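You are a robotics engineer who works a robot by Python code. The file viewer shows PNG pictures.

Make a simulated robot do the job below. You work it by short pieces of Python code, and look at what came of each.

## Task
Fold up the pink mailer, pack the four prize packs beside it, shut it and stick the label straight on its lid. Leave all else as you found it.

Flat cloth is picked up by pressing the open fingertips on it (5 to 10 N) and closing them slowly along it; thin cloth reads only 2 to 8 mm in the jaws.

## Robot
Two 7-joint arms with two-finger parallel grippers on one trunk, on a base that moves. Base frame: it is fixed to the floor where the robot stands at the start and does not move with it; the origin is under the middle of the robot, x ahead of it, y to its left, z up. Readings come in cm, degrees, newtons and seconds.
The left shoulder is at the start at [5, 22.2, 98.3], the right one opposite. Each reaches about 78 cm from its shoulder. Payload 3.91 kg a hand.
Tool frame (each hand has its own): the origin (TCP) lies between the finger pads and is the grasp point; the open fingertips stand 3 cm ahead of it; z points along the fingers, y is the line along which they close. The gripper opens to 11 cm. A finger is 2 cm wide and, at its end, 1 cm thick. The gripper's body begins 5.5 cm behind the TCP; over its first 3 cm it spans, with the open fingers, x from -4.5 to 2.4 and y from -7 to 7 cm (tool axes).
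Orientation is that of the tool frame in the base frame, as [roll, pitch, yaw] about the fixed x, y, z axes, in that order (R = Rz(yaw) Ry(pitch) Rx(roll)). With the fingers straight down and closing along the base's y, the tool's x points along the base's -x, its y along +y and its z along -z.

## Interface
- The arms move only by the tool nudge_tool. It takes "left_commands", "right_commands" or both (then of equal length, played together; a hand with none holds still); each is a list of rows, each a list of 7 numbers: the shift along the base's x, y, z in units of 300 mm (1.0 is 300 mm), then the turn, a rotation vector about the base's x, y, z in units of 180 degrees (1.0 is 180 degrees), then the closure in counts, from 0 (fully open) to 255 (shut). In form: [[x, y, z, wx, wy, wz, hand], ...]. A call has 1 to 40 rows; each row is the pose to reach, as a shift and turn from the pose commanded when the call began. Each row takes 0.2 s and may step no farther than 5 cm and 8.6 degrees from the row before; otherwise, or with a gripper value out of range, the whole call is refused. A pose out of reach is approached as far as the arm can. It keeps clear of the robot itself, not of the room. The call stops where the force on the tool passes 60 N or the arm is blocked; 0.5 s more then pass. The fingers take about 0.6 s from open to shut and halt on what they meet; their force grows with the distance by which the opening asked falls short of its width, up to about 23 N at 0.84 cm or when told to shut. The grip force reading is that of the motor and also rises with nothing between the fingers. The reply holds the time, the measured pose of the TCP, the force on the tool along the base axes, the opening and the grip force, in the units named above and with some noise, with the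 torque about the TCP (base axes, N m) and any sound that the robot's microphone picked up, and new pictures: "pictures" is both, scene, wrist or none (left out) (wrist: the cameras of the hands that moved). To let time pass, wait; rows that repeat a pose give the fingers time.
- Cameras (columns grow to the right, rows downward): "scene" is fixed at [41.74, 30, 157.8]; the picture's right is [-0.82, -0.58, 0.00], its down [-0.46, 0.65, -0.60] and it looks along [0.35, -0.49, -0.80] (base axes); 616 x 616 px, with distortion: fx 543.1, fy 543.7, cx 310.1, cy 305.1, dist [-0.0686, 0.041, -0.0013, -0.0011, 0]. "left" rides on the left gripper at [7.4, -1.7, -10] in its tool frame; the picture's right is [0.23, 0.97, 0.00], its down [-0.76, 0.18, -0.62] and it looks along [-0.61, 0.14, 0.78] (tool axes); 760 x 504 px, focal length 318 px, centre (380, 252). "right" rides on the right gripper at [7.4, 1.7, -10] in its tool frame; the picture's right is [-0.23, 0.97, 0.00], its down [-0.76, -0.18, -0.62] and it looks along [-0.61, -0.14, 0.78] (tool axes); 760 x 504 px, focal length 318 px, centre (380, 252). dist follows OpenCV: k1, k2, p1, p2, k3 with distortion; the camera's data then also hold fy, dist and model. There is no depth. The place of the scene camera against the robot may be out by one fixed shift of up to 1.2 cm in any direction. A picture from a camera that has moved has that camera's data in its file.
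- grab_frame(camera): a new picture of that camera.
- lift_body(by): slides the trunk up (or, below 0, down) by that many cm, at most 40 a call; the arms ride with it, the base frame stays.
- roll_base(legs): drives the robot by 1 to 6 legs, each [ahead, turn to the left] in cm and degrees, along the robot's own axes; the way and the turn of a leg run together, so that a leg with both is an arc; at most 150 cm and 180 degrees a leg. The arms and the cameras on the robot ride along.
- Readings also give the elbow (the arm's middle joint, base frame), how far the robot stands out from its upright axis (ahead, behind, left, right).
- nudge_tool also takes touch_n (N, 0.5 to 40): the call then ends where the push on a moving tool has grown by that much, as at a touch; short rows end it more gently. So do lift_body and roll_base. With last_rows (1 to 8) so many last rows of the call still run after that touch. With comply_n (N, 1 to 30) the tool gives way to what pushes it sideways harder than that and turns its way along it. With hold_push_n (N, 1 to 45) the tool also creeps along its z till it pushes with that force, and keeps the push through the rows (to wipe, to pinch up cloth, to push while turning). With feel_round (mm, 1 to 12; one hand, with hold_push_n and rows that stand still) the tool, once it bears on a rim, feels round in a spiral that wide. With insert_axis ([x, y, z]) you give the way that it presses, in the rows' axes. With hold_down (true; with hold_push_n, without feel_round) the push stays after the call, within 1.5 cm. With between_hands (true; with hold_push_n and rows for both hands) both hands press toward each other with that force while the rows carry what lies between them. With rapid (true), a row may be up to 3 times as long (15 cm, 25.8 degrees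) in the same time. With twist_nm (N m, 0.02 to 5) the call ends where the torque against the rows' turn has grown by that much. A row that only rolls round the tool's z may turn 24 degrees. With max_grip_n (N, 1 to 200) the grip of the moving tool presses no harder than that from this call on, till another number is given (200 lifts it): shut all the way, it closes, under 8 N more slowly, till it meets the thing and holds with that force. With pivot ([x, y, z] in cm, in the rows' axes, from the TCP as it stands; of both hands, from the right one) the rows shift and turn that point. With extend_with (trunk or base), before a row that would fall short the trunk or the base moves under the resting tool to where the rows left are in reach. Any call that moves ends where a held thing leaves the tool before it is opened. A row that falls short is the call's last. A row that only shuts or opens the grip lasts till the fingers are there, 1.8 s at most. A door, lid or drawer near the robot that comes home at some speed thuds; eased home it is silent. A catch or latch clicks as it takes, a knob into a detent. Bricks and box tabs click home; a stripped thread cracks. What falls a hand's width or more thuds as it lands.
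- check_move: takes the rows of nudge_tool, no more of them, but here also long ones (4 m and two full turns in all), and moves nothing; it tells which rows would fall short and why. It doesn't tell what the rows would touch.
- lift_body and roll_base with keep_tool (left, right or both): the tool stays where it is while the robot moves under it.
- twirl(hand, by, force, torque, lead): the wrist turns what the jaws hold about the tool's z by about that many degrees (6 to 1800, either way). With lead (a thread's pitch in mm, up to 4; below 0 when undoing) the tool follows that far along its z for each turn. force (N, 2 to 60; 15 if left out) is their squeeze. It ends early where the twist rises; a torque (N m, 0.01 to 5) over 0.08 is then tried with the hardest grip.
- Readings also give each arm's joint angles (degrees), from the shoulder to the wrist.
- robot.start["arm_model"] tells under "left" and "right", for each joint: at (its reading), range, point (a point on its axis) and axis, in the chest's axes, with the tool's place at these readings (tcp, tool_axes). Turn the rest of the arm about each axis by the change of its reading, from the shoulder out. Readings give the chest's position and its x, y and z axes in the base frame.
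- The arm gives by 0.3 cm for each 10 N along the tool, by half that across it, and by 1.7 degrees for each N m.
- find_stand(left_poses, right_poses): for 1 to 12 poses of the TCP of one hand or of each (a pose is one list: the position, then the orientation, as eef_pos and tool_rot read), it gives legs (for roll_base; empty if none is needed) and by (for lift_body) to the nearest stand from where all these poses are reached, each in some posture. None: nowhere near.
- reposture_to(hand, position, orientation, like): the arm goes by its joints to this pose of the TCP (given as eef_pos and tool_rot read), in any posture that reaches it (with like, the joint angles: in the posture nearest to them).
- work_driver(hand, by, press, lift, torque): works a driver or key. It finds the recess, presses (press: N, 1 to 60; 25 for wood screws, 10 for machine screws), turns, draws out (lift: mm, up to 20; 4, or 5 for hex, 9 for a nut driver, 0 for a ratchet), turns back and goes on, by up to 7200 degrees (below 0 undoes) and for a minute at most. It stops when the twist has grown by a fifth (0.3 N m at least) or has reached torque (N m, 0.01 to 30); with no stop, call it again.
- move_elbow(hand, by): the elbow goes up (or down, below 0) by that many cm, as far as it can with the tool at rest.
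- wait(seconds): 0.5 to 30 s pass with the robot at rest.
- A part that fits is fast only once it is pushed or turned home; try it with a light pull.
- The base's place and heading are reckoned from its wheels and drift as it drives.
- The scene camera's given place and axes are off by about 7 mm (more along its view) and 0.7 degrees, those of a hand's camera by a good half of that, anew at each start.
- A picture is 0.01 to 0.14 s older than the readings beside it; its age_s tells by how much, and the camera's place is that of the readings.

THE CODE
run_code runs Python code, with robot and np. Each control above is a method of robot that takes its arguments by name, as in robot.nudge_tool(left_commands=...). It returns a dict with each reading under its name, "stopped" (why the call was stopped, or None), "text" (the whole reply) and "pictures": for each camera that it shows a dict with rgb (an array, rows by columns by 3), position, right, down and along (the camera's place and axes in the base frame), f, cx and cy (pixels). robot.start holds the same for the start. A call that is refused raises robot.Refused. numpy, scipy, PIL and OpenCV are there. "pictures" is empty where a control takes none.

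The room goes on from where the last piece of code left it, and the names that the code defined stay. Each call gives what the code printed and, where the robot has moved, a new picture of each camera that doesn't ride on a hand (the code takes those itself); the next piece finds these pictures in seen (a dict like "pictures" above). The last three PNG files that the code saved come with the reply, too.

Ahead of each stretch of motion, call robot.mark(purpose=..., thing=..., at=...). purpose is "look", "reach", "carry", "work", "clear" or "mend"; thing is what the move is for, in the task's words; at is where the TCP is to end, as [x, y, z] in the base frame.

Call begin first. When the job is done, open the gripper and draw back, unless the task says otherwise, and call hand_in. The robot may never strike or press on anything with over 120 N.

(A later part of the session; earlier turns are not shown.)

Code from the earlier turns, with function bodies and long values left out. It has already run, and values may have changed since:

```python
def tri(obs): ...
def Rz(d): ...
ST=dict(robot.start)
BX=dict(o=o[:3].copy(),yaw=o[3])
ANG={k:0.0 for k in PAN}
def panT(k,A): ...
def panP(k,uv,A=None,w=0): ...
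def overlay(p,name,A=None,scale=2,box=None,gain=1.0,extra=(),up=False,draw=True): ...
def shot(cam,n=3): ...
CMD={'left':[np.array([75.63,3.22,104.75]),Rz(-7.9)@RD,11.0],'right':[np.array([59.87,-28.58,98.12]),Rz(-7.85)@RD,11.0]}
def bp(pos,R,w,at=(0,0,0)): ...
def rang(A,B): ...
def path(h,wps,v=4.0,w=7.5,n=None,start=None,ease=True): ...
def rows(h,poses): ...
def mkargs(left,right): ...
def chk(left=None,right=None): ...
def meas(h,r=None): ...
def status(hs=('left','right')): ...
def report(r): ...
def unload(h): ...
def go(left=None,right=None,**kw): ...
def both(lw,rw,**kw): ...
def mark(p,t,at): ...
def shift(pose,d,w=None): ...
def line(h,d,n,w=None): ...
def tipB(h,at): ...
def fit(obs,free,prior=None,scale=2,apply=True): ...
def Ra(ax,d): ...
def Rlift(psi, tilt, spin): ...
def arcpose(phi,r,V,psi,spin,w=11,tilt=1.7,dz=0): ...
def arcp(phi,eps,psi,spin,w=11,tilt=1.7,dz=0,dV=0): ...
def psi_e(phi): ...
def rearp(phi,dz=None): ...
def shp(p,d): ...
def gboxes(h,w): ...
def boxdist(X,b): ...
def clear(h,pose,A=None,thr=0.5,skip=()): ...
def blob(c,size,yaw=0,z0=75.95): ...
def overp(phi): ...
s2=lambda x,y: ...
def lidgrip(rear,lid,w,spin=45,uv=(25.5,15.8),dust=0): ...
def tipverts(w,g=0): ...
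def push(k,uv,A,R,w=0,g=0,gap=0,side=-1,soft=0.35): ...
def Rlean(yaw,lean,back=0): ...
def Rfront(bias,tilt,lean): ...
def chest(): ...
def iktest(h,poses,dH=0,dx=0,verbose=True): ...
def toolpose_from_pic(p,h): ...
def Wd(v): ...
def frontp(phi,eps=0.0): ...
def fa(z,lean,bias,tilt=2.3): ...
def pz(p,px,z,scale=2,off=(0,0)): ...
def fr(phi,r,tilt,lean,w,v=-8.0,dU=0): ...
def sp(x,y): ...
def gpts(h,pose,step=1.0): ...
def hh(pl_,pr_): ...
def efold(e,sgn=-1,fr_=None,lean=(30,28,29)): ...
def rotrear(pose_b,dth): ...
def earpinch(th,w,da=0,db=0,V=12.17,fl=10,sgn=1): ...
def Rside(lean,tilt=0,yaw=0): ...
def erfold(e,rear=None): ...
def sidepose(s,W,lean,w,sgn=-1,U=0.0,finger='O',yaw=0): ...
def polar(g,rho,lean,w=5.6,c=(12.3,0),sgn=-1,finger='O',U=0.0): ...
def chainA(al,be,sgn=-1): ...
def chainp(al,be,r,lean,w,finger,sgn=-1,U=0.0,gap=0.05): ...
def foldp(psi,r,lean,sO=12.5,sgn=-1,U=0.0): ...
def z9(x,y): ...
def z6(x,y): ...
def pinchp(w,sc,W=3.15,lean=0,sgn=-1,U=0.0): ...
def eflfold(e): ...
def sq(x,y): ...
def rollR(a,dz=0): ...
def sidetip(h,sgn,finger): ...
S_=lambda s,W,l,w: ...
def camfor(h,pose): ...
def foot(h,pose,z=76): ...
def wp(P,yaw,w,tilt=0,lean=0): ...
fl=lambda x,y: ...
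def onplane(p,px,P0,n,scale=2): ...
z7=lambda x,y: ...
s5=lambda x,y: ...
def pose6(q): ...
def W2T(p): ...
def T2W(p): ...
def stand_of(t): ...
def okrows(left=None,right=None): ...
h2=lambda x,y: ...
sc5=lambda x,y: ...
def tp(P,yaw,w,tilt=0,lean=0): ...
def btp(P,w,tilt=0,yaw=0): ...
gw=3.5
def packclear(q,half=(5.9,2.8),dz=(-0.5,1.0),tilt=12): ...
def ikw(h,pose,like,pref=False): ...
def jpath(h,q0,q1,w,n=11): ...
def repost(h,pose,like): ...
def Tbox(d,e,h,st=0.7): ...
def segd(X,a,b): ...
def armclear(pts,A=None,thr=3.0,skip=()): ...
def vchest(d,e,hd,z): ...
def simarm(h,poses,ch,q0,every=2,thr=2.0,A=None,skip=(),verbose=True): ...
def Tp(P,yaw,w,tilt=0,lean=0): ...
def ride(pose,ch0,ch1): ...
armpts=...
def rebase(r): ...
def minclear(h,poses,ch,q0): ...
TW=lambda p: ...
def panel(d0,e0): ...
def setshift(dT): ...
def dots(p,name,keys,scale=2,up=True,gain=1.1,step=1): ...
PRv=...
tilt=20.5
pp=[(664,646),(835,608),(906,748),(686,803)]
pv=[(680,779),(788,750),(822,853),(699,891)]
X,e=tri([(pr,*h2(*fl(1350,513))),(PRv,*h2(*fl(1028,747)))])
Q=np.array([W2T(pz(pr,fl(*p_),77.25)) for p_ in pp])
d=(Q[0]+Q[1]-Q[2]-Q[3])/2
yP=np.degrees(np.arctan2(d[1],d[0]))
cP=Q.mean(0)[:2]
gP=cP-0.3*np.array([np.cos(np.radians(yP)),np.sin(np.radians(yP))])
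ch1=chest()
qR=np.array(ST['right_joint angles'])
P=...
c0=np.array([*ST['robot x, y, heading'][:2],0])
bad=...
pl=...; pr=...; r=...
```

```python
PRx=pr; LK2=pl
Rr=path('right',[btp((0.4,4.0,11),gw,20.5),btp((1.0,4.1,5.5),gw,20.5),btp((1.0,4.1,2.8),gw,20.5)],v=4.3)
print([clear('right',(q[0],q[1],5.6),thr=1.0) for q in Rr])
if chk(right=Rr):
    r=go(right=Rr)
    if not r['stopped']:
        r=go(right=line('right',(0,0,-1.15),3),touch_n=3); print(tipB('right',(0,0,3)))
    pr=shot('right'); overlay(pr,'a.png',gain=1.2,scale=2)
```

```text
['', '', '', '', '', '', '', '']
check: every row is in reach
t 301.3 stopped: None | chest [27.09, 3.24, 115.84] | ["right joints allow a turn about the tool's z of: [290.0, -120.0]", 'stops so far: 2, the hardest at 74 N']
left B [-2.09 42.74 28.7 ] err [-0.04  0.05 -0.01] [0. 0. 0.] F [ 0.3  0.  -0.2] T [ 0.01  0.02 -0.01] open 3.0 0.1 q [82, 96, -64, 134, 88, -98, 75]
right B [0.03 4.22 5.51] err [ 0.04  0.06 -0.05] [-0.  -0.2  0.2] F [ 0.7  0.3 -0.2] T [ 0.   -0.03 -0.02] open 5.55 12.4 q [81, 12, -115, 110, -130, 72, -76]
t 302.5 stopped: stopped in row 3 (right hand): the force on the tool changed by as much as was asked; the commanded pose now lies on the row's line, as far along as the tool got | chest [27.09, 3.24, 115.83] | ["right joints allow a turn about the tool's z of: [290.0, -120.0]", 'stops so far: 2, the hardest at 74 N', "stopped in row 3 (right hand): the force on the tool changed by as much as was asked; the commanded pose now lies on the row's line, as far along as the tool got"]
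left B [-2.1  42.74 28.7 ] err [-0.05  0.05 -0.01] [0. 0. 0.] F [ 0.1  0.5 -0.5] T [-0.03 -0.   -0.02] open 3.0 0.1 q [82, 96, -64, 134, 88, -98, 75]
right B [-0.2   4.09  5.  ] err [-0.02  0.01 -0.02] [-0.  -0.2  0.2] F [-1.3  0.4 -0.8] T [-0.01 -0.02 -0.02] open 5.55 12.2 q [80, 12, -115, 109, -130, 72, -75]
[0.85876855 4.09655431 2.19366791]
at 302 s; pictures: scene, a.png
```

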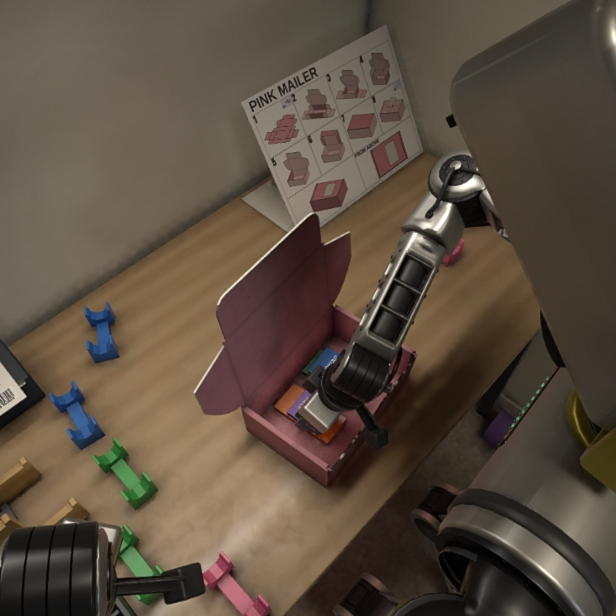

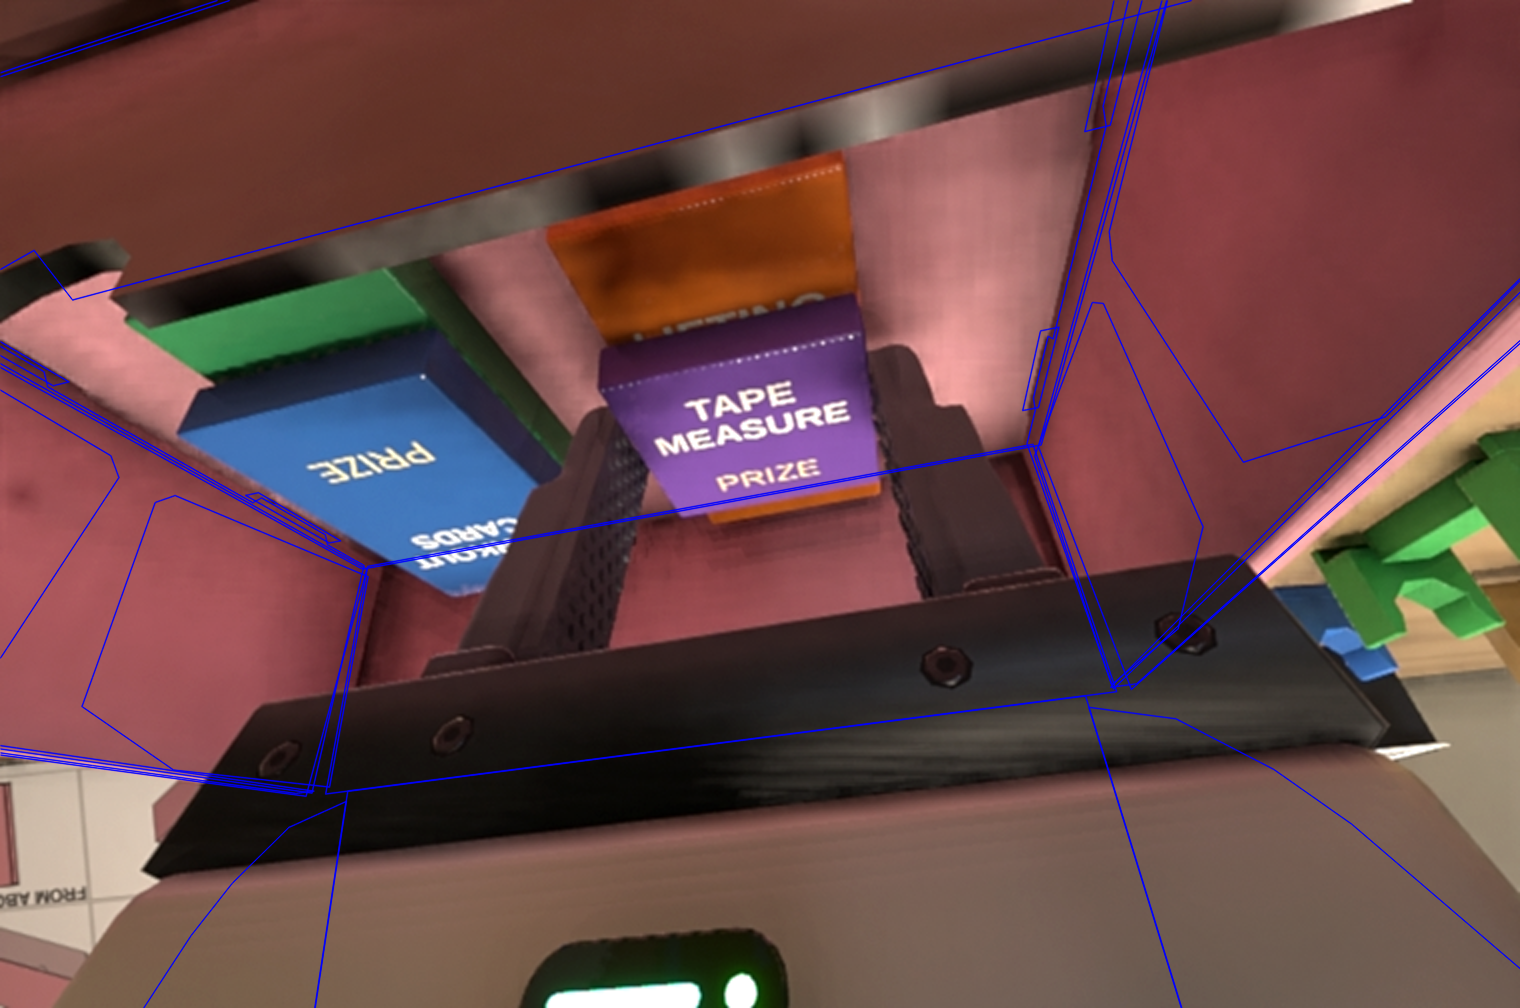

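```python
from contextlib import contextmanager
@contextmanager
def boxat(o,yaw):
    o0,y0=BX['o'].copy(),BX['yaw']; BX['o']=np.array(o,float); BX['yaw']=yaw
    try: yield
    finally: BX['o']=o0; BX['yaw']=y0
def flapp(sgn,A,w,ut=26.3,rt=5.4,lam=10,back=0.0):
    k='dustL' if sgn>0 else 'dustR'; T=panT(k,A); uh=T[:3,0]; ah=T[:3,1]*sgn; l=np.radians(lam)
    z=-uh*np.cos(l)-ah*np.sin(l); x=-ah*np.cos(l)+uh*np.sin(l); R=np.c_[x,np.cross(z,x),z]
    P=panP(k,(ut,sgn*(11.25+rt)),A,w=-0.135)[0]-back*z
    return bp(P,R,w,at=(0,0,3))
def stateA(fl_,el,rear,tuck=0):
    A=dict(ANG); A['rear']=rear; A['lid']=180-el-rear; A['dustL']=fl_[0]; A['dustR']=fl_[1]; A['tuck']=tuck; return A
def sm(t): t=np.clip(t,0,1); return t*t*(3-2*t)
ps_=shot('scene')
o1_,y1_=np.array([73.2,-2.2,76.08]),-6.0
def stage1(n1=14,n2=9,fl0=None,el1=40,flE=96):
    o0,y0=BX['o'].copy(),BX['yaw']; el0=180-ANG['rear']-ANG['lid']; out=[]
    for i in range(1,n1+1):
        t=i/n1; s=0.5*t+0.5*sm(t); f=[ANG['dustL']+(flE-ANG['dustL'])*s,ANG['dustR']+(flE-ANG['dustR'])*s]
        out.append((stateA(f,el0-(el0-88)*sm((t-0.5)*2),ANG['rear']+(88.5-ANG['rear'])*sm((t-0.5)*2)),o0+(o1_-o0)*sm(t),y0+(y1_-y0)*sm(t)))
    for i in range(1,n2+1):
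        t=i/n2; s=0.5*t+0.5*sm(t); out.append((stateA([flE,flE],88+(el1-88)*s,min(89.5,88.5+3*t)),o1_,y1_))
    return out
S1=stage1()
def poses1(S,w=0.0):
    L=[];Rr=[]
    for A,o,y in S:
        with boxat(o,y): L.append(flapp(1,A,w)); Rr.append(flapp(-1,A,w))
    return L,Rr
L1,R1=poses1(S1)
c=tuple(CMD['right']); o1=(c[0],c[1],7.0)
aL=[flapp(1,ANG,3.5,back=5.5)]; aR=[btp((-0.5,3.0,12),7.0,18,-5),btp((0.5,-7,22),5.5,10,-45),flapp(-1,ANG,3.5,back=5.5)]
Ra_=path('right',aR,start=o1,v=4.5); La_=path('left',aL,n=len(Ra_))
print(len(Ra_),len(La_))
chs=chest()
qr=simarm('right',Ra_+[flapp(-1,ANG,3.5)],chs,ST['right_joint angles'],every=2,thr=1.2)
ql=simarm('left',La_+[flapp(1,ANG,3.5)],chs,ST['left_joint angles'],every=3,thr=1.2)
for i,(A,o,y) in enumerate(S1):
    with boxat(o,y):
        v=(i%3==1 or i==len(S1)-1)
        qr=simarm('right',[(R1[i][0],R1[i][1],0.3)],chs,qr,thr=1.5,A=A,skip=('dustR',),verbose=v); ql=simarm('left',[(L1[i][0],L1[i][1],0.3)],chs,ql,thr=1.5,A=A,skip=('dustL',),verbose=v)
        if v: print('   hh',hh(L1[i],R1[i]))
print(okrows(La_[1::2]+[La_[-1]]+[flapp(1,ANG,3.5)]+L1,Ra_[1::2]+[Ra_[-1]]+[flapp(-1,ANG,3.5)]+R1))
```

```text
16 16
0 tip [17.5 69.3  4.6] [83, 13, -113, 112, -127, 74, -75] 0.0 elb [15. 42. 36.] D 36.0  | 
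2 tip [16.6 68.2 12.2] [91, 16, -105, 119, -114, 82, -74] 0.0 elb [15. 40. 40.] D 33.1  | 
4 tip [17.1 65.4 17.2] [95, 21, -98, 120, -103, 88, -66] 0.0 elb [15. 38. 42.] D 32.6  | 
6 tip [18.1 61.2 20.8] [99, 29, -94, 120, -94, 92, -60] 0.0 elb [13. 34. 44.] D 32.8  | 
8 tip [19.3 57.6 22.3] [100, 35, -92, 117, -88, 94, -56] 0.0 elb [12. 31. 44.] D 34.0  | 
10 tip [21.6 54.7 23. ] [99, 41, -91, 110, -83, 94, -54] 0.0 elb [10. 29. 43.] D 36.9  | 
12 tip [25.2 52.1 23.5] [98, 43, -90, 98, -79, 94, -55] 0.0 elb [10. 28. 43.] D 41.4  | 
14 tip [29.3 49.8 23.7] [96, 42, -89, 83, -75, 95, -55] 0.0 elb [10. 28. 43.] D 46.4  | 
16 tip [29.6 50.2 18.4] [91, 42, -91, 83, -77, 89, -54] 0.0 elb [10. 28. 40.] D 46.6  | 
0 tip [ 10.8 107.1  25.8] [82, 93, -64, 133, 88, -100, 79] 0.0 elb [-16. 120.  41.] D 26.8  | 
3 tip [ 13.6 102.6  25.4] [82, 78, -65, 128, 90, -106, 100] 0.0 elb [ -9. 119.  40.] D 29.4  | 
6 tip [16.6 97.7 24.9] [82, 66, -66, 120, 92, -108, 118] 0.0 elb [ -3. 117.  39.] D 32.7  | 
9 tip [19.6 92.8 24.5] [82, 55, -67, 111, 94, -107, 134] 0.0 elb [  2. 114.  38.] D 36.4  | 
12 tip [22.7 87.9 24.1] [82, 46, -68, 102, 95, -104, 147] 0.0 elb [  6. 111.  37.] D 40.1  | 
15 tip [25.2 84.1 23.8] [82, 39, -68, 94, 95, -101, 156] 0.0 elb [  8. 108.  37.] D 42.8  | 
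16 tip [24.7 83.1 18.4] [76, 39, -71, 96, 91, -95, 156] 0.0 elb [  8. 108.  35.] D 42.1  | 
0 tip [29.2 50.2 18.5] [92, 43, -92, 86, -78, 87, -43] 0.0 elb [10. 28. 40.] D 45.5  | cam/tuck:1.4
0 tip [24.5 83.  18.5] [76, 40, -71, 98, 90, -95, 166] 0.0 elb [  7. 109.  35.] D 41.3  | cam/tuck:1.4
   hh (17.6, 'cam')
0 tip [29.  51.3 18.7] [93, 44, -93, 91, -80, 84, -16] 0.0 elb [10. 28. 41.] D 43.9  | 
0 tip [25.4 82.8 18.7] [55, 28, -39, 95, 67, -112, 169] 2.2 elb [  7. 104.  26.] D 42.5  | 
   hh (18.0, 'cam')
0 tip [29.5 53.6 18.9] [95, 40, -95, 93, -84, 82, 17] 0.0 elb [11. 29. 42.] D 43.1  | 
0 tip [27.3 82.  18.9] [39, 10, -17, 98, 32, -112, 169] 5.2 elb [ 4. 96. 18.] D 41.4  | 
   hh (16.9, 'body2')
0 tip [29.5 56.4 18.6] [97, 36, -98, 98, -92, 80, 52] 0.0 elb [12. 31. 42.] D 41.4  | 
0 tip [28.3 80.8 18.6] [31, -20, -3, 103, -19, -112, 169] 4.0 elb [ 1. 81. 17.] D 39.4  | 
   hh (12.8, 'body2')
0 tip [29.5 58.2 18.3] [97, 32, -99, 100, -97, 80, 74] 0.0 elb [13. 32. 43.] D 40.7  | 
0 tip [28.7 79.7 18.3] [30, -20, -2, 106, -21, -112, 169] 4.3 elb [ 1. 81. 17.] D 38.4  | 
   hh (8.9, 'body2')
0 tip [26.9 58.1 16.6] [96, 37, -104, 118, -117, 77, 93] 0.0 elb [12. 30. 42.] D 33.6  | 
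0 tip [26.2 79.7 16.6] [20, -20, -7, 121, -21, -112, 169] 3.0 elb [-4. 80. 14.] D 32.4  | 
   hh (8.9, 'body2')
0 tip [24.5 58.  13.3] [89, 36, -115, 131, -154, 84, 115] 0.0 elb [12. 31. 38.] D 27.9  | 
0 tip [23.7 79.6 13.3] [-7, -20, -11, 133, -15, -81, 169] 2.1 elb [-16.  80.  12.] D 26.8  | 
   hh (8.9, 'body2')
0 tip [23.5 58.  10.6] [100, 10, -144, 129, -161, 91, 152] 0.5 elb [16. 43. 43.] D 28.7  | 
0 tip [22.7 79.5 10.6] [-24, -20, -11, 131, -9, -47, 169] 1.3 elb [-25.  79.  14.] D 28.0  | 
   hh (8.9, 'body2')
row 17, 18, 19, 20, 21, 22, 23, 24, 25, 26, 27, 28, 29, 30, 31, 32, 33 (row 17: joint 3, 7 at its end (1 is at the shoulder); short by 0.6 cm and
at 302 s; pictures: scene
```

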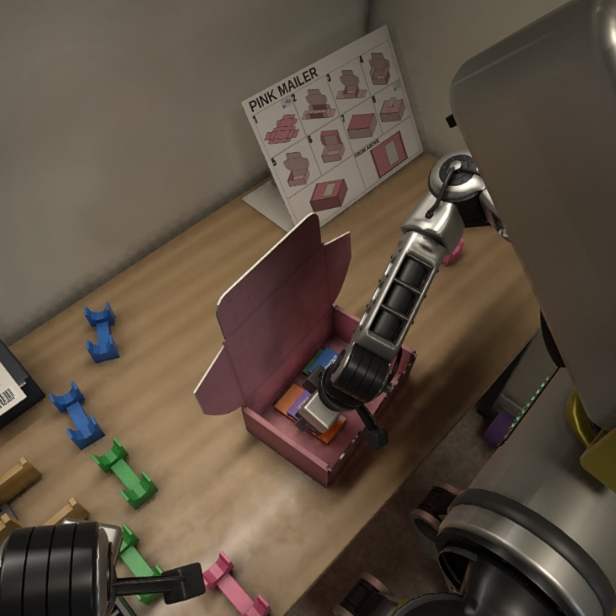

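```python
def flapp(sgn,A,w,ut=26.3,rt=5.4,lam=None,back=0.0):
    lam=(10 if sgn<0 else 8) if lam is None else lam
    k='dustL' if sgn>0 else 'dustR'; T=panT(k,A); uh=T[:3,0]; ah=T[:3,1]*sgn; l=np.radians(lam)
    z=-uh*np.cos(l)-ah*np.sin(l); x=(-ah*np.cos(l)+uh*np.sin(l))*(1 if sgn<0 else -1); R=np.c_[x,np.cross(z,x),z]
    P=panP(k,(ut,sgn*(11.25+rt)),A,w=-0.135)[0]-back*z
    return bp(P,R,w,at=(0,0,3))
def tuckp(A,w,rt=4.2,vin=2.0,ang=0,back=0.0,off=0.0):
    "right hand pinches the tuck's right edge; camera toward the crease; ang>0: fingers point toward the tuck's tip"
    T=panT('tuck',A); uh=T[:3,0]; vh=T[:3,1]; a=np.radians(ang)
    z=vh*np.cos(a)+uh*np.sin(a); x=-uh*np.cos(a)+vh*np.sin(a); R=np.c_[x,np.cross(z,x),z]
    P=panP('tuck',(31.05+rt,-10.7+vin),A,w=-0.135+off)[0]-back*z
    return bp(P,R,w,at=(0,0,3))
S1=stage1(el1=41); L1,R1=poses1(S1)
aL=[flapp(1,ANG,3.5,back=5.5)]; La_=path('left',aL,n=len(Ra_)); print(len(La_))
qr=simarm('right',Ra_+[flapp(-1,ANG,3.5)],chs,ST['right_joint angles'],verbose=False)
ql=simarm('left',La_+[flapp(1,ANG,3.5)],chs,ST['left_joint angles'],every=3,thr=1.2)
for i,(A,o,y) in enumerate(S1):
    with boxat(o,y):
        v=(i%4==2 or i==len(S1)-1)
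        qr=simarm('right',[(R1[i][0],R1[i][1],0.3)],chs,qr,thr=1.5,A=A,skip=('dustR',),verbose=v); ql=simarm('left',[(L1[i][0],L1[i][1],0.3)],chs,ql,thr=1.5,A=A,skip=('dustL',),verbose=v)
pre=[La_[3::4]+[La_[-1]]+[flapp(1,ANG,3.5)]+L1[1::2]+[L1[-1]],Ra_[3::4]+[Ra_[-1]]+[flapp(-1,ANG,3.5)]+R1[1::2]+[R1[-1]]]
print(len(pre[0]),len(pre[1]),okrows(*pre))
AE=S1[-1][0]
with boxat(o1_,y1_):
    st=flapp(-1,AE,2.2); b1=flapp(-1,AE,2.2,back=4.5); t0=tuckp(AE,3.0,back=5); t1=tuckp(AE,3.0)
    P=path('right',[b1,shift(b1,(-1,-6,2)),t0,t1],start=st); print(len(P))
    q=simarm('right',P,chs,qr,every=2,thr=1.0,A=AE)
    P2=[]
    for th,el in [(15,41),(30,41),(45,41),(60,41),(75,40),(90,38),(102,34),(102,28),(102,22)]:
        A=stateA([96,90],el,89.5,th); P2.append(tuckp(A,0.3)); q=simarm('right',[P2[-1]],chs,q,thr=1.0,A=A,skip=('tuck',))
print(okrows(pre[0],pre[1]+P[2::3]+[P[-1]]+P2[1::2]+[P2[-1]]))
```

```text
16
0 tip [ 10.8 107.1  25.8] [82, 94, -64, 134, 88, -98, 73] 0.0 elb [-17. 120.  41.] D 26.7  | 
3 tip [ 13.9 102.3  25.4] [81, 84, -65, 131, 90, -97, 57] 0.0 elb [-11. 120.  40.] D 28.0  | 
6 tip [17.  97.3 25. ] [81, 73, -65, 125, 91, -97, 38] 0.0 elb [ -6. 118.  39.] D 30.7  | 
9 tip [20.  92.4 24.5] [81, 61, -67, 116, 93, -98, 18] 0.0 elb [ -0. 116.  38.] D 34.4  | 
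12 tip [23.  87.5 24.1] [82, 48, -68, 104, 95, -100, -5] 0.0 elb [  5. 112.  38.] D 39.1  | 
15 tip [25.2 83.9 23.8] [83, 38, -70, 93, 95, -102, -23] 0.0 elb [  9. 108.  38.] D 43.1  | 
16 tip [24.7 83.1 18.4] [78, 38, -73, 96, 91, -96, -23] 0.0 elb [  8. 108.  35.] D 42.3  | 
0 tip [29.1 50.4 18.5] [92, 44, -92, 88, -79, 86, -35] 0.0 elb [10. 28. 41.] D 44.9  | cam/tuck:1.4
0 tip [24.7 83.  18.6] [78, 39, -73, 98, 89, -96, -7] 0.0 elb [  8. 108.  35.] D 41.6  | 
0 tip [29.3 52.7 18.8] [94, 41, -95, 92, -83, 83, 6] 0.0 elb [10. 28. 41.] D 43.4  | 
0 tip [26.7 82.3 18.9] [80, 35, -74, 95, 85, -96, 22] 0.0 elb [  9. 107.  36.] D 42.6  | 
0 tip [29.5 56.4 18.6] [97, 36, -98, 98, -92, 80, 52] 0.0 elb [12. 31. 42.] D 41.4  | 
0 tip [28.3 80.8 18.6] [80, 31, -76, 96, 77, -96, 53] 0.0 elb [ 10. 105.  36.] D 42.3  | 
0 tip [28.8 58.2 17.9] [97, 34, -100, 105, -101, 79, 79] 0.0 elb [12. 32. 43.] D 38.9  | 
0 tip [28.  79.7 17.9] [79, 31, -77, 102, 69, -95, 74] 0.0 elb [ 10. 105.  35.] D 40.0  | 
0 tip [25.2 58.1 14.6] [92, 37, -111, 128, -140, 80, 108] 0.0 elb [12. 30. 40.] D 29.2  | 
0 tip [24.5 79.6 14.6] [72, 37, -88, 126, 36, -91, 94] 0.0 elb [  8. 107.  32.] D 30.1  | 
0 tip [23.5 58.  10.8] [101, 11, -144, 130, -161, 90, 151] 0.4 elb [15. 42. 44.] D 28.5  | 
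0 tip [22.7 79.5 10.8] [62, 36, -104, 129, -3, -94, 107] 0.0 elb [  6. 107.  28.] D 28.6  | 
18 18 row 12, 13, 14, 15, 16, 17, 18 (row 12: joint 7 at its end (1 is at the shoulder); short by 0.6 cm and 
22
0 tip [21.6 58.1 11.8] [101, 10, -144, 134, -161, 94, 153] 0.2 elb [15. 43. 44.] D 26.6  | 
2 tip [18.9 53.1 14.7] [103, 17, -144, 141, -161, 99, 151] 2.0 elb [15. 39. 45.] D 23.3  | 
4 tip [18.7 52.2 15.6] [111, 34, -144, 141, -161, 74, 142] 3.9 elb [11. 31. 48.] D 23.3  | 
6 tip [18.6 52.5 16.2] [115, 61, -143, 141, -161, 45, 125] 3.0 elb [ 2. 21. 45.] D 23.3  | 
8 tip [18.7 53.  16.8] [74, 78, -93, 141, -133, 41, 94] 0.9 elb [-5. 17. 37.] D 23.3  | 
10 tip [18.8 53.5 17.5] [76, 82, -94, 137, -109, 32, 80] 0.0 elb [-7. 17. 38.] D 25.3  | 
12 tip [19.  54.  18.3] [76, 81, -94, 128, -71, 29, 51] 0.0 elb [-7. 17. 38.] D 29.2  | 
14 tip [19.3 54.4 19. ] [70, 79, -91, 119, -40, 35, 29] 0.0 elb [-6. 17. 37.] D 33.1  | 
16 tip [19.7 54.7 19.7] [65, 75, -88, 110, -20, 44, 18] 0.0 elb [-4. 18. 36.] D 36.9  | 
18 tip [20.2 54.9 20.4] [60, 70, -86, 101, -7, 55, 14] 0.0 elb [-2. 19. 34.] D 40.3  | 
20 tip [20.4 57.7 20.8] [58, 64, -86, 99, -2, 56, 14] 0.0 elb [-0. 20. 32.] D 41.1  | 
21 tip [20.3 60.  20.8] [58, 62, -86, 100, -2, 52, 14] 0.0 elb [ 0. 21. 32.] D 40.5  | 
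0 tip [19.6 59.9 19.9] [54, 62, -83, 101, -4, 52, -1] 0.0 elb [-0. 21. 31.] D 40.4  | 
0 tip [19.3 59.9 18.8] [50, 62, -80, 100, -6, 52, -16] 0.0 elb [-1. 21. 30.] D 40.7  | 
0 tip [19.2 59.9 17.7] [47, 61, -77, 99, -8, 53, -31] 0.0 elb [-1. 21. 29.] D 41.2  | 
0 tip [19.4 59.9 16.6] [43, 59, -74, 97, -10, 54, -46] 0.0 elb [-1. 22. 28.] D 41.9  | 
0 tip [19.7 59.9 15.4] [40, 57, -70, 94, -13, 55, -61] 0.0 elb [-1. 22. 27.] D 42.9  | 
0 tip [20.2 60.  14.1] [37, 54, -67, 91, -16, 57, -77] 0.0 elb [-1. 23. 25.] D 44.0  | f+/dustR:0.7 f+b/dustR:0.2
0 tip [20.6 60.  12.6] [34, 52, -64, 87, -19, 59, -93] 0.0 elb [-1. 24. 24.] D 45.2  | f+/dustR:0.0 f+b/dustR:0.1
0 tip [20.2 60.  11. ] [32, 50, -63, 85, -20, 60, -100] 0.0 elb [-2. 24. 23.] D 45.8  | f+/dustR:0.0 f+b/dustR:0.1
0 tip [19.9 60.   9.5] [30, 49, -62, 83, -21, 61, -107] 0.0 elb [-2. 25. 22.] D 46.6  | f-/front:0.9 f-b/front:0.9 f+/dustR:0.0 f+b/dustR:0.1 f+/efR:1.0 f+b/efR:0.6 f-b/efR:0.9 f+b/outR:0.3 f-b/outR:0.6 f+/topR:0.5 f+b/topR:0.3 f-/topR:0.7 f-b/topR:0.6 f+/inR:0.5 f+b/inR:0.3 f-/inR:0.7 f-b/inR:0.6
row 12, 13, 14, 15, 16, 17, 18, 19, 20, 21, 22, 23, 24, 25, 26, 27, 28, 29 (row 12: joint 7 at its end (1 is at the shoulder); short by 0.6 cm and
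at 302 s; pictures: scene
```

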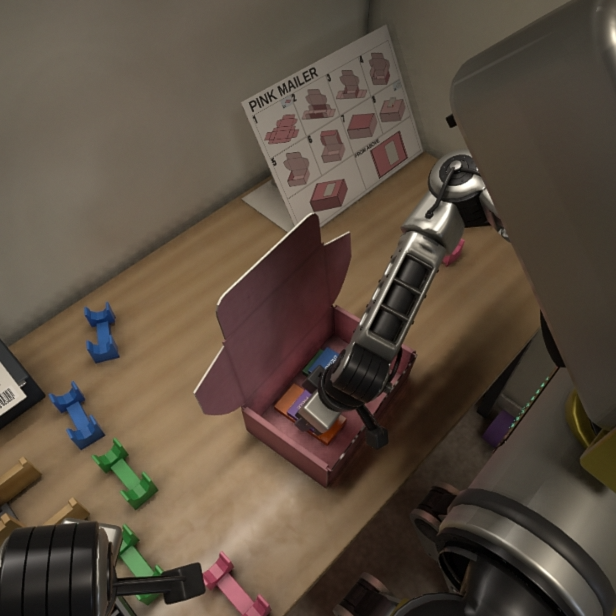

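```python
def unwrap(rs):
    out=[]; prev=np.zeros(3)
    for r_ in rs:
        v=np.array(r_[3:6]); n=np.linalg.norm(v)
        if n>1e-6:
            alt=v*(n-2)/n
            if np.linalg.norm(alt-prev)<np.linalg.norm(v-prev): v=alt
        prev=v; out.append([*r_[:3],*map(float,v),r_[6]])
    return out
def chku(left=None,right=None):
    a={k:unwrap(v) for k,v in mkargs(left,right).items()}; return robot.check_move(**a)['text']
print(robot.check_move(**mkargs(*pre))['text']); print(chku(*pre))
print(np.round(mkargs(*pre)['right_commands'],2)[8:14])
```

```text
right hand would fall short: row 12, 13, 14, 15, 16, 17, 18 (row 12: joint 7 at its end (1 is at the shoulder); short by 0.6 cm and 122.0 degrees; another posture of the arm reaches the last pose; with extend_with the robot looks for a place from which the rows are in reach)
every row is in reach
[[ 3.30e-01 -6.40e-01  5.60e-01  1.50e-01  1.10e-01 -7.20e-01  2.55e+02]
 [ 3.40e-01 -5.90e-01  5.60e-01  1.80e-01  7.00e-02 -8.20e-01  2.55e+02]
 [ 3.40e-01 -5.20e-01  5.50e-01  2.20e-01  3.00e-02 -9.10e-01  2.55e+02]
 [ 3.40e-01 -4.60e-01  5.40e-01 -2.60e-01  1.00e-02  9.50e-01  2.55e+02]
 [ 3.50e-01 -4.20e-01  5.40e-01 -2.60e-01  3.00e-02  9.00e-01  2.55e+02]
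 [ 2.80e-01 -4.20e-01  5.00e-01 -3.30e-01  3.00e-02  8.80e-01  2.55e+02]]
at 302 s; pictures: scene
```

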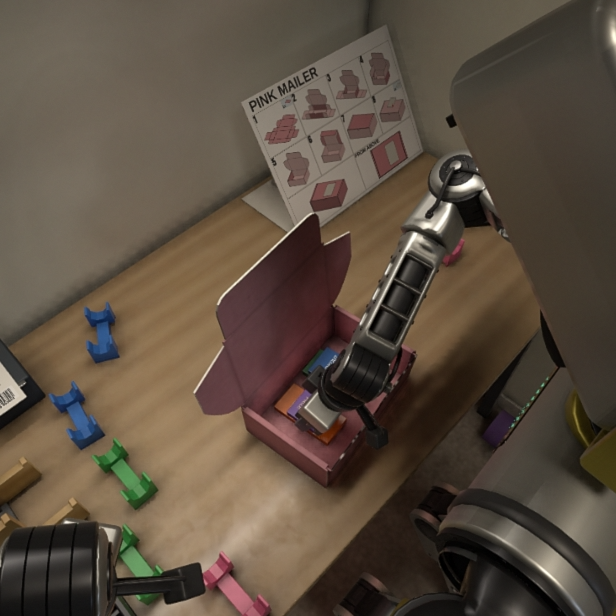

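```python
o1_,y1_=np.array([76.0,-2.0,76.08]),-6.0
c=tuple(CMD['right']); o1=(c[0],c[1],7.0)
aL=[flapp(1,ANG,3.5,back=4.5)]; aR=[btp((-0.2,3.6,9),7.0,19,-2),btp((0,-1,17),6.5,14,-22),btp((1.5,-9,22.5),5.0,8,-52),flapp(-1,ANG,3.5,back=4.5)]
Ra_=path('right',aR,start=o1,v=4.5,w=8); La_=path('left',aL,n=len(Ra_),w=8)
print(len(Ra_),len(La_),[clear('right',q,thr=1.2) for q in Ra_],[clear('left',q,thr=1.2) for q in La_],min(hh(a,b) for a,b in zip(La_,Ra_)))
if chk(La_,Ra_):
    mark('clear','purple prize pack',Ra_[3][0])
    r=go(right=[o1])
    mark('reach','side flaps of the mailer lid',flapp(-1,ANG,3.5)[0])
    r=go(La_,Ra_)
    pl=shot('left'); pr=shot('right'); ps_=shot('scene')
    overlay(pl,'a.png',gain=1.1); overlay(pr,'b.png',gain=1.1)
```

```text
15 16 ['', '', '', '', '', '', '', '', '', '', '', '', 'f+/dustR:1.2', '', ''] ['', '', '', '', '', '', '', '', '', '', '', '', '', '', '', ''] (20.6, 'cam')
check: every row is in reach
t 302.8 stopped: None | chest [27.1, 3.23, 115.83] | ["right joints allow a turn about the tool's z of: [290.0, -120.0]", 'stops so far: 2, the hardest at 74 N']
left B [-2.09 42.74 28.7 ] err [-0.04  0.05 -0.01] [0. 0. 0.] F [ 0.2  0.6 -0.5] T [-0.01  0.01  0.01] open 3.0 0.0 q [82, 96, -64, 134, 88, -98, 75]
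right B [-0.16  4.11  4.8 ] err [ 0.01  0.01 -0.11] [-0.  -0.2  0.1] F [0.7 0.6 0.6] T [ 0.   -0.03  0.03] open 7.03 0.0 q [80, 12, -115, 109, -131, 72, -75]
t 306.6 stopped: None | chest [27.29, 3.33, 115.62] | ["left joints allow a turn about the tool's z of: [150.0, -190.0]", "right joints allow a turn about the tool's z of: [230.0, -110.0]", 'stops so far: 2, the hardest at 74 N']
left B [10.3  17.89 25.63] err [-0.03  0.1  -0.04] [0.1 0.1 0.2] F [-0.1 -0.3  0.1] T [ 0.02  0.   -0.01] open 3.47 0.0 q [83, 38, -72, 94, 95, -101, -23]
right B [ 10.93 -17.91  25.45] err [ 0.07  0.03 -0.12] [0.2 0.3 0.2] F [ 0.4 -0.8 -1.1] T [0.01 0.   0.02] open 3.52 0.0 q [96, 41, -91, 80, -74, 94, -56]
at 307 s; pictures: scene, a.png, b.png
```

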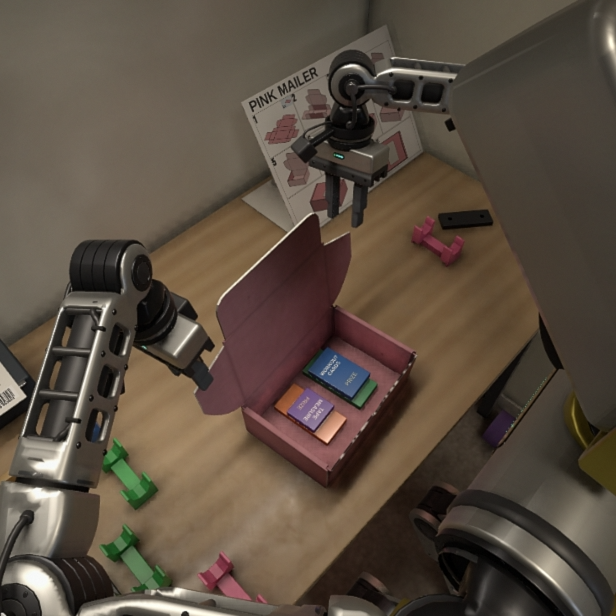

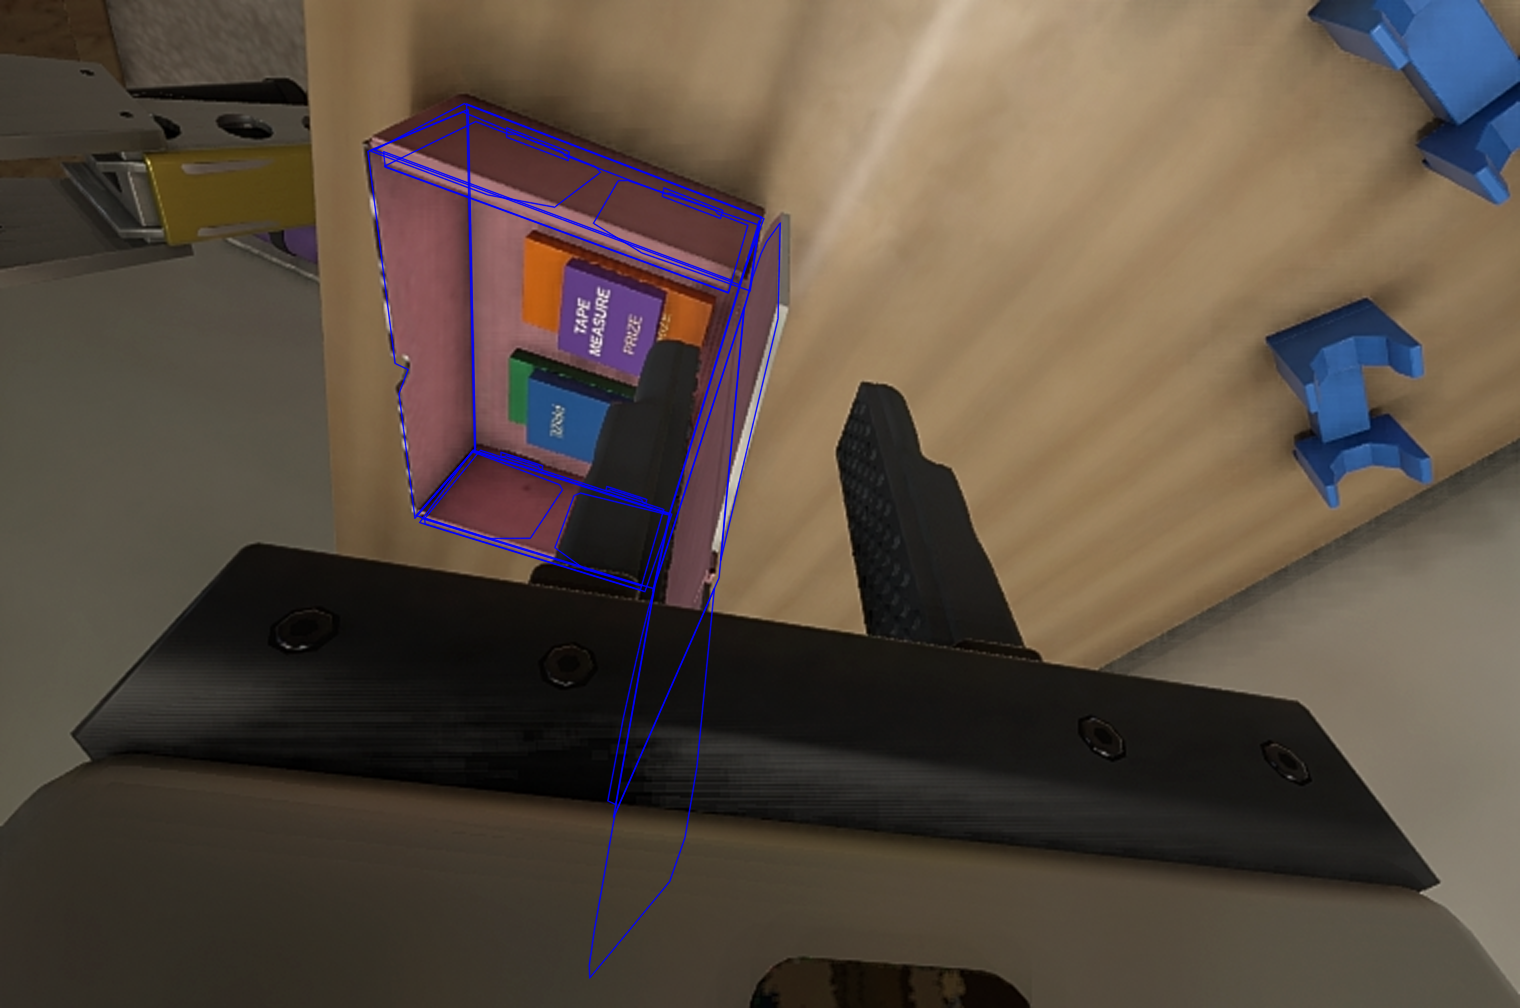

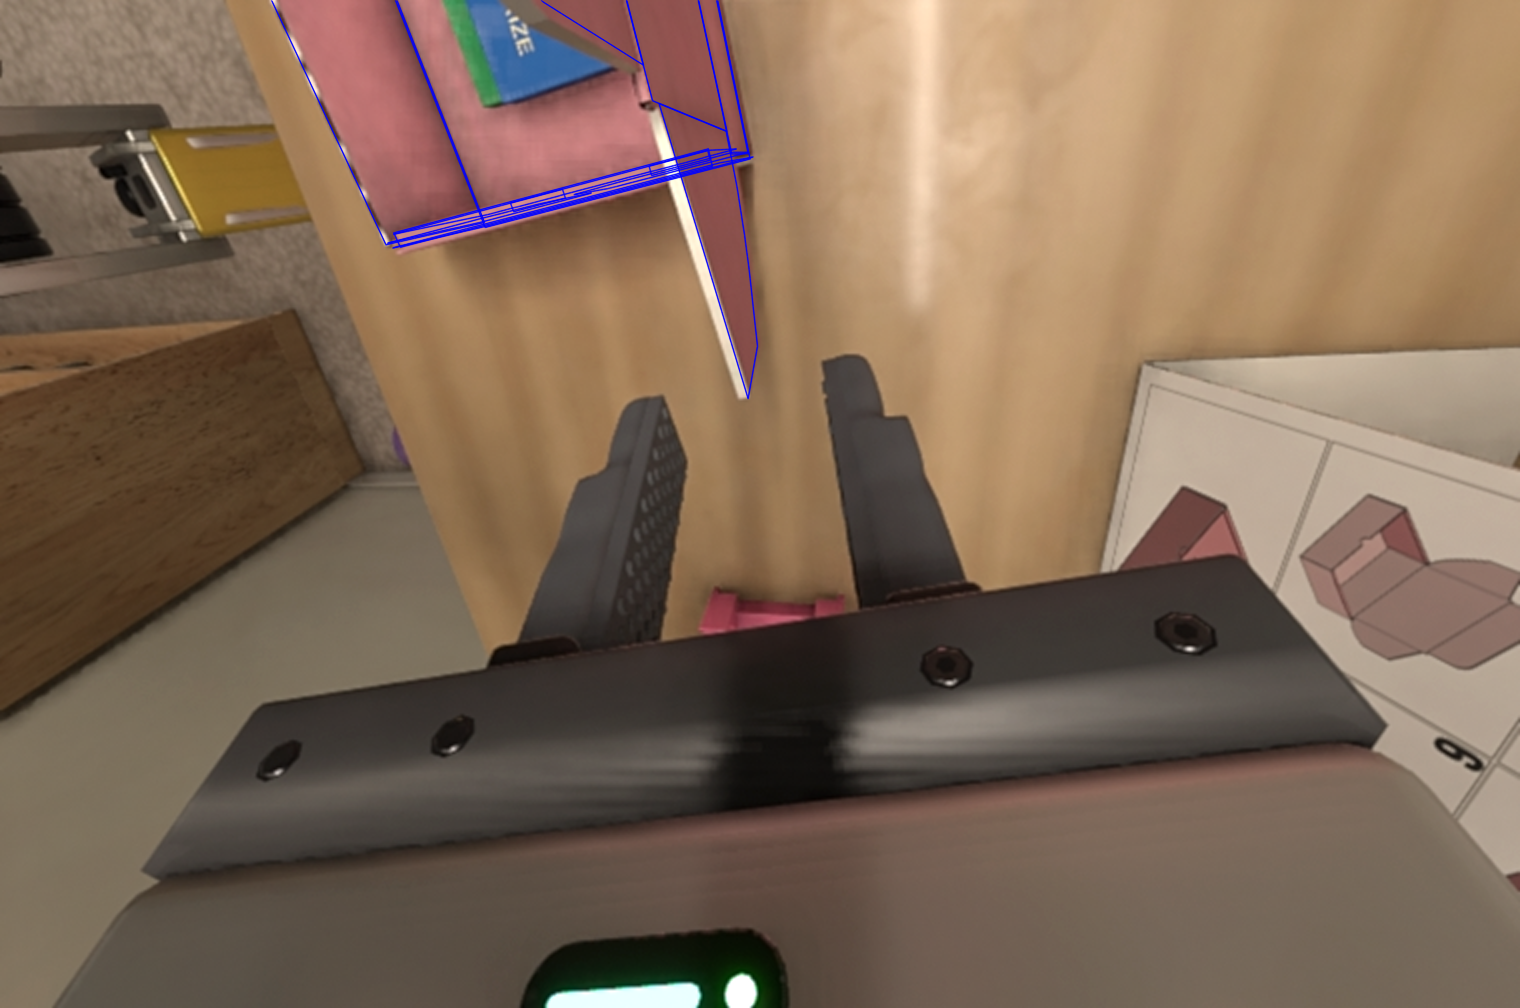

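```python
fit([(pl,'dustL',(28.07,18.08),(779,308)),(pl,'dustL',(22.5,18.1),(781,214)),(pl,'front',(-15.65,12.05),(369,145)),(pl,'front',(-15.65,-12.05),(415,515)),(pl,'base',(-7.85,-11.55),(476,447)),
     (pr,'dustR',(28.07,-18.08),(739,398)),(pr,'dustR',(30.4,-11.25),(649,111)),(pr,'front',(-15.65,-12.05),(389,243))],['u','v','yaw','dustL','dustR','lid'],prior={'u':0.3,'v':0.3,'yaw':1,'dustL':3,'dustR':3,'lid':1})
gL=flapp(1,ANG,3.0); gR=flapp(-1,ANG,3.0)
a,b=both([gL],[gR],v=2.2)
print([clear('right',q,thr=1.0) for q in b],[clear('left',q,thr=1.0) for q in a])
if chk(a,b):
    r=go(a,b)
    cl=tuple(CMD['left']); cr=tuple(CMD['right'])
    r=go([(cl[0],cl[1],1.2),(cl[0],cl[1],0)],[(cr[0],cr[1],1.2),(cr[0],cr[1],0)],max_grip_n=200)
    pl=shot('left'); pr=shot('right')
    overlay(pl,'a.png',gain=1.1,scale=1.5); overlay(pr,'b.png',gain=1.1,scale=1.5)
```

```text
fit {'u': 0.05, 'v': 0.07, 'yaw': 0.07, 'dustL': 3.24, 'dustR': 0.79, 'lid': -0.66} res [-1.2, 3.1, 0.4, 3.0, -0.4, 2.3, 0.2, 1.3, -0.6, -1.6, -0.0, -0.5, -0.2, -5.4, -1.5, -0.2]
['', '', '', ''] ['', '', '', '']
check: every row is in reach
t 308.5 stopped: None | chest [27.29, 3.32, 115.62] | ["left joints allow a turn about the tool's z of: [140.0, -190.0]", "right joints allow a turn about the tool's z of: [230.0, -120.0]", 'stops so far: 2, the hardest at 74 N']
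left B [ 9.77 17.07 21.34] err [0.02 0.01 0.02] [ 0.1 -0.1  0.2] F [-0.4  0.9 -1. ] T [ 0.02  0.02 -0.03] open 3.05 0.0 q [78, 39, -73, 97, 91, -96, -23]
right B [ 10.16 -17.22  21.31] err [ 0.13 -0.04  0.05] [-0.1  0.2  0.1] F [0.4 0.5 0. ] T [ 0.03 -0.03 -0.01] open 3.02 0.0 q [92, 42, -92, 84, -77, 88, -53]
t 309.5 stopped: None | chest [27.28, 3.32, 115.62] | ["left joints allow a turn about the tool's z of: [140.0, -190.0]", "right joints allow a turn about the tool's z of: [230.0, -120.0]", 'stops so far: 2, the hardest at 74 N']
left B [ 9.75 17.07 21.34] err [-0.    0.01  0.02] [ 0.  -0.   0.2] F [-0.4  0.4  0.2] T [-0.02  0.08 -0.05] open 0.21 23.1 q [78, 39, -73, 97, 91, -96, -23]
right B [ 10.11 -17.21  21.35] err [ 0.06 -0.02  0.08] [-0.   0.4  0.5] F [-0.5 -0.   1.2] T [0.01 0.13 0.07] open 0.19 23.3 q [92, 42, -92, 84, -77, 88, -53]
at 310 s; pictures: scene, a.png, b.png
```

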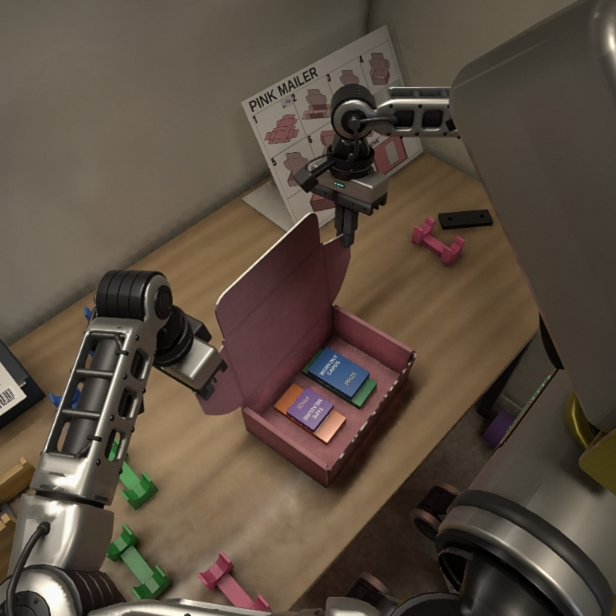

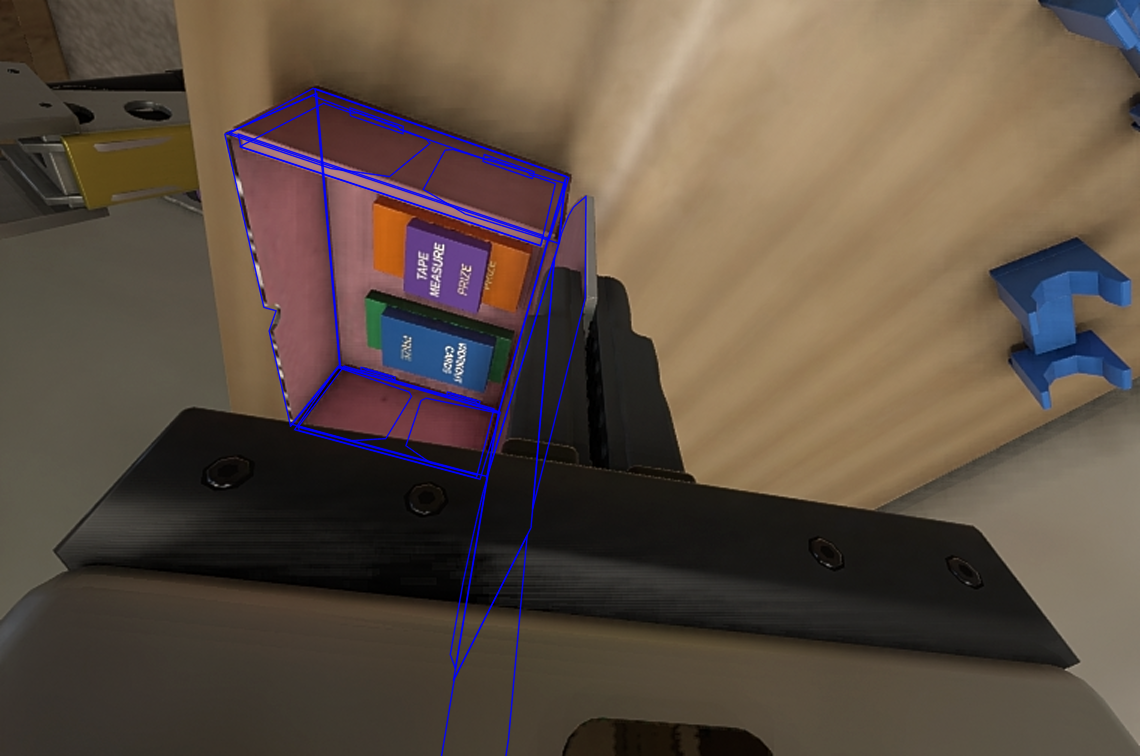

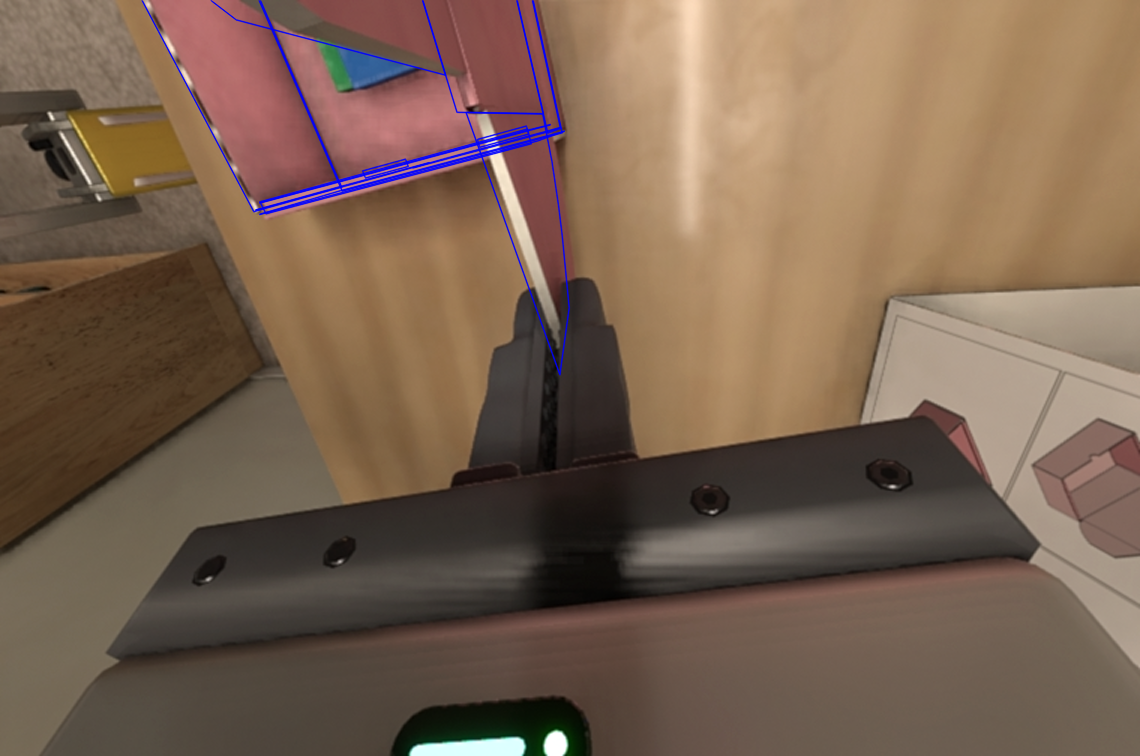

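```python
S1=stage1(n1=17,n2=9,el1=41); L1,R1=poses1(S1)
def steps(P,h):
    Q=[tuple(CMD[h])]+list(P); return round(max(np.linalg.norm(a[0]-b[0]) for a,b in zip(Q[:-1],Q[1:])),2),round(max(rang(a[1],b[1]) for a,b in zip(Q[:-1],Q[1:])),1)
print(steps(L1,'left'),steps(R1,'right'))
if chk(L1,R1):
    mark('work','side flaps of the mailer lid',R1[-1][0])
    r=go(L1[:17],R1[:17],touch_n=15)
    if not r['stopped']:
        A,o,y=S1[16]; ANG.update(A); BX['o']=o.copy(); BX['yaw']=y
    pl=shot('left'); pr=shot('right'); ps_=shot('scene')
    overlay(pl,'a.png',gain=1.1,scale=2); overlay(pr,'b.png',gain=1.1,scale=2); overlay(ps_,'c.png',scale=3,box=(130,150,430,460))
```

```text
(np.float64(1.68), np.float64(6.5)) (np.float64(1.68), np.float64(7.5))
check: every row is in reach
t 314.6 stopped: None | chest [27.28, 3.34, 116.32] | ["left joints allow a turn about the tool's z of: [240.0, -110.0]", "right joints allow a turn about the tool's z of: [100.0, -240.0]", 'stops so far: 2, the hardest at 74 N']
left B [15.2  12.95 21.18] err [-0.05  0.03  0.02] [ 0.   0.1 -0.1] F [-0.8 -1.5  0.7] T [ 0.03  0.1  -0.18] open 0.21 22.8 q [79, 27, -75, 90, 71, -96, 65]
right B [13.11 -8.23 21.23] err [0.14 0.18 0.09] [ 0.2 -0.1  0.4] F [1.7 1.3 0.8] T [ 0.05 -0.02  0.18] open 0.19 22.9 q [95, 29, -97, 92, -97, 80, 70]
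at 315 s; pictures: scene, a.png, b.png, c.png
```

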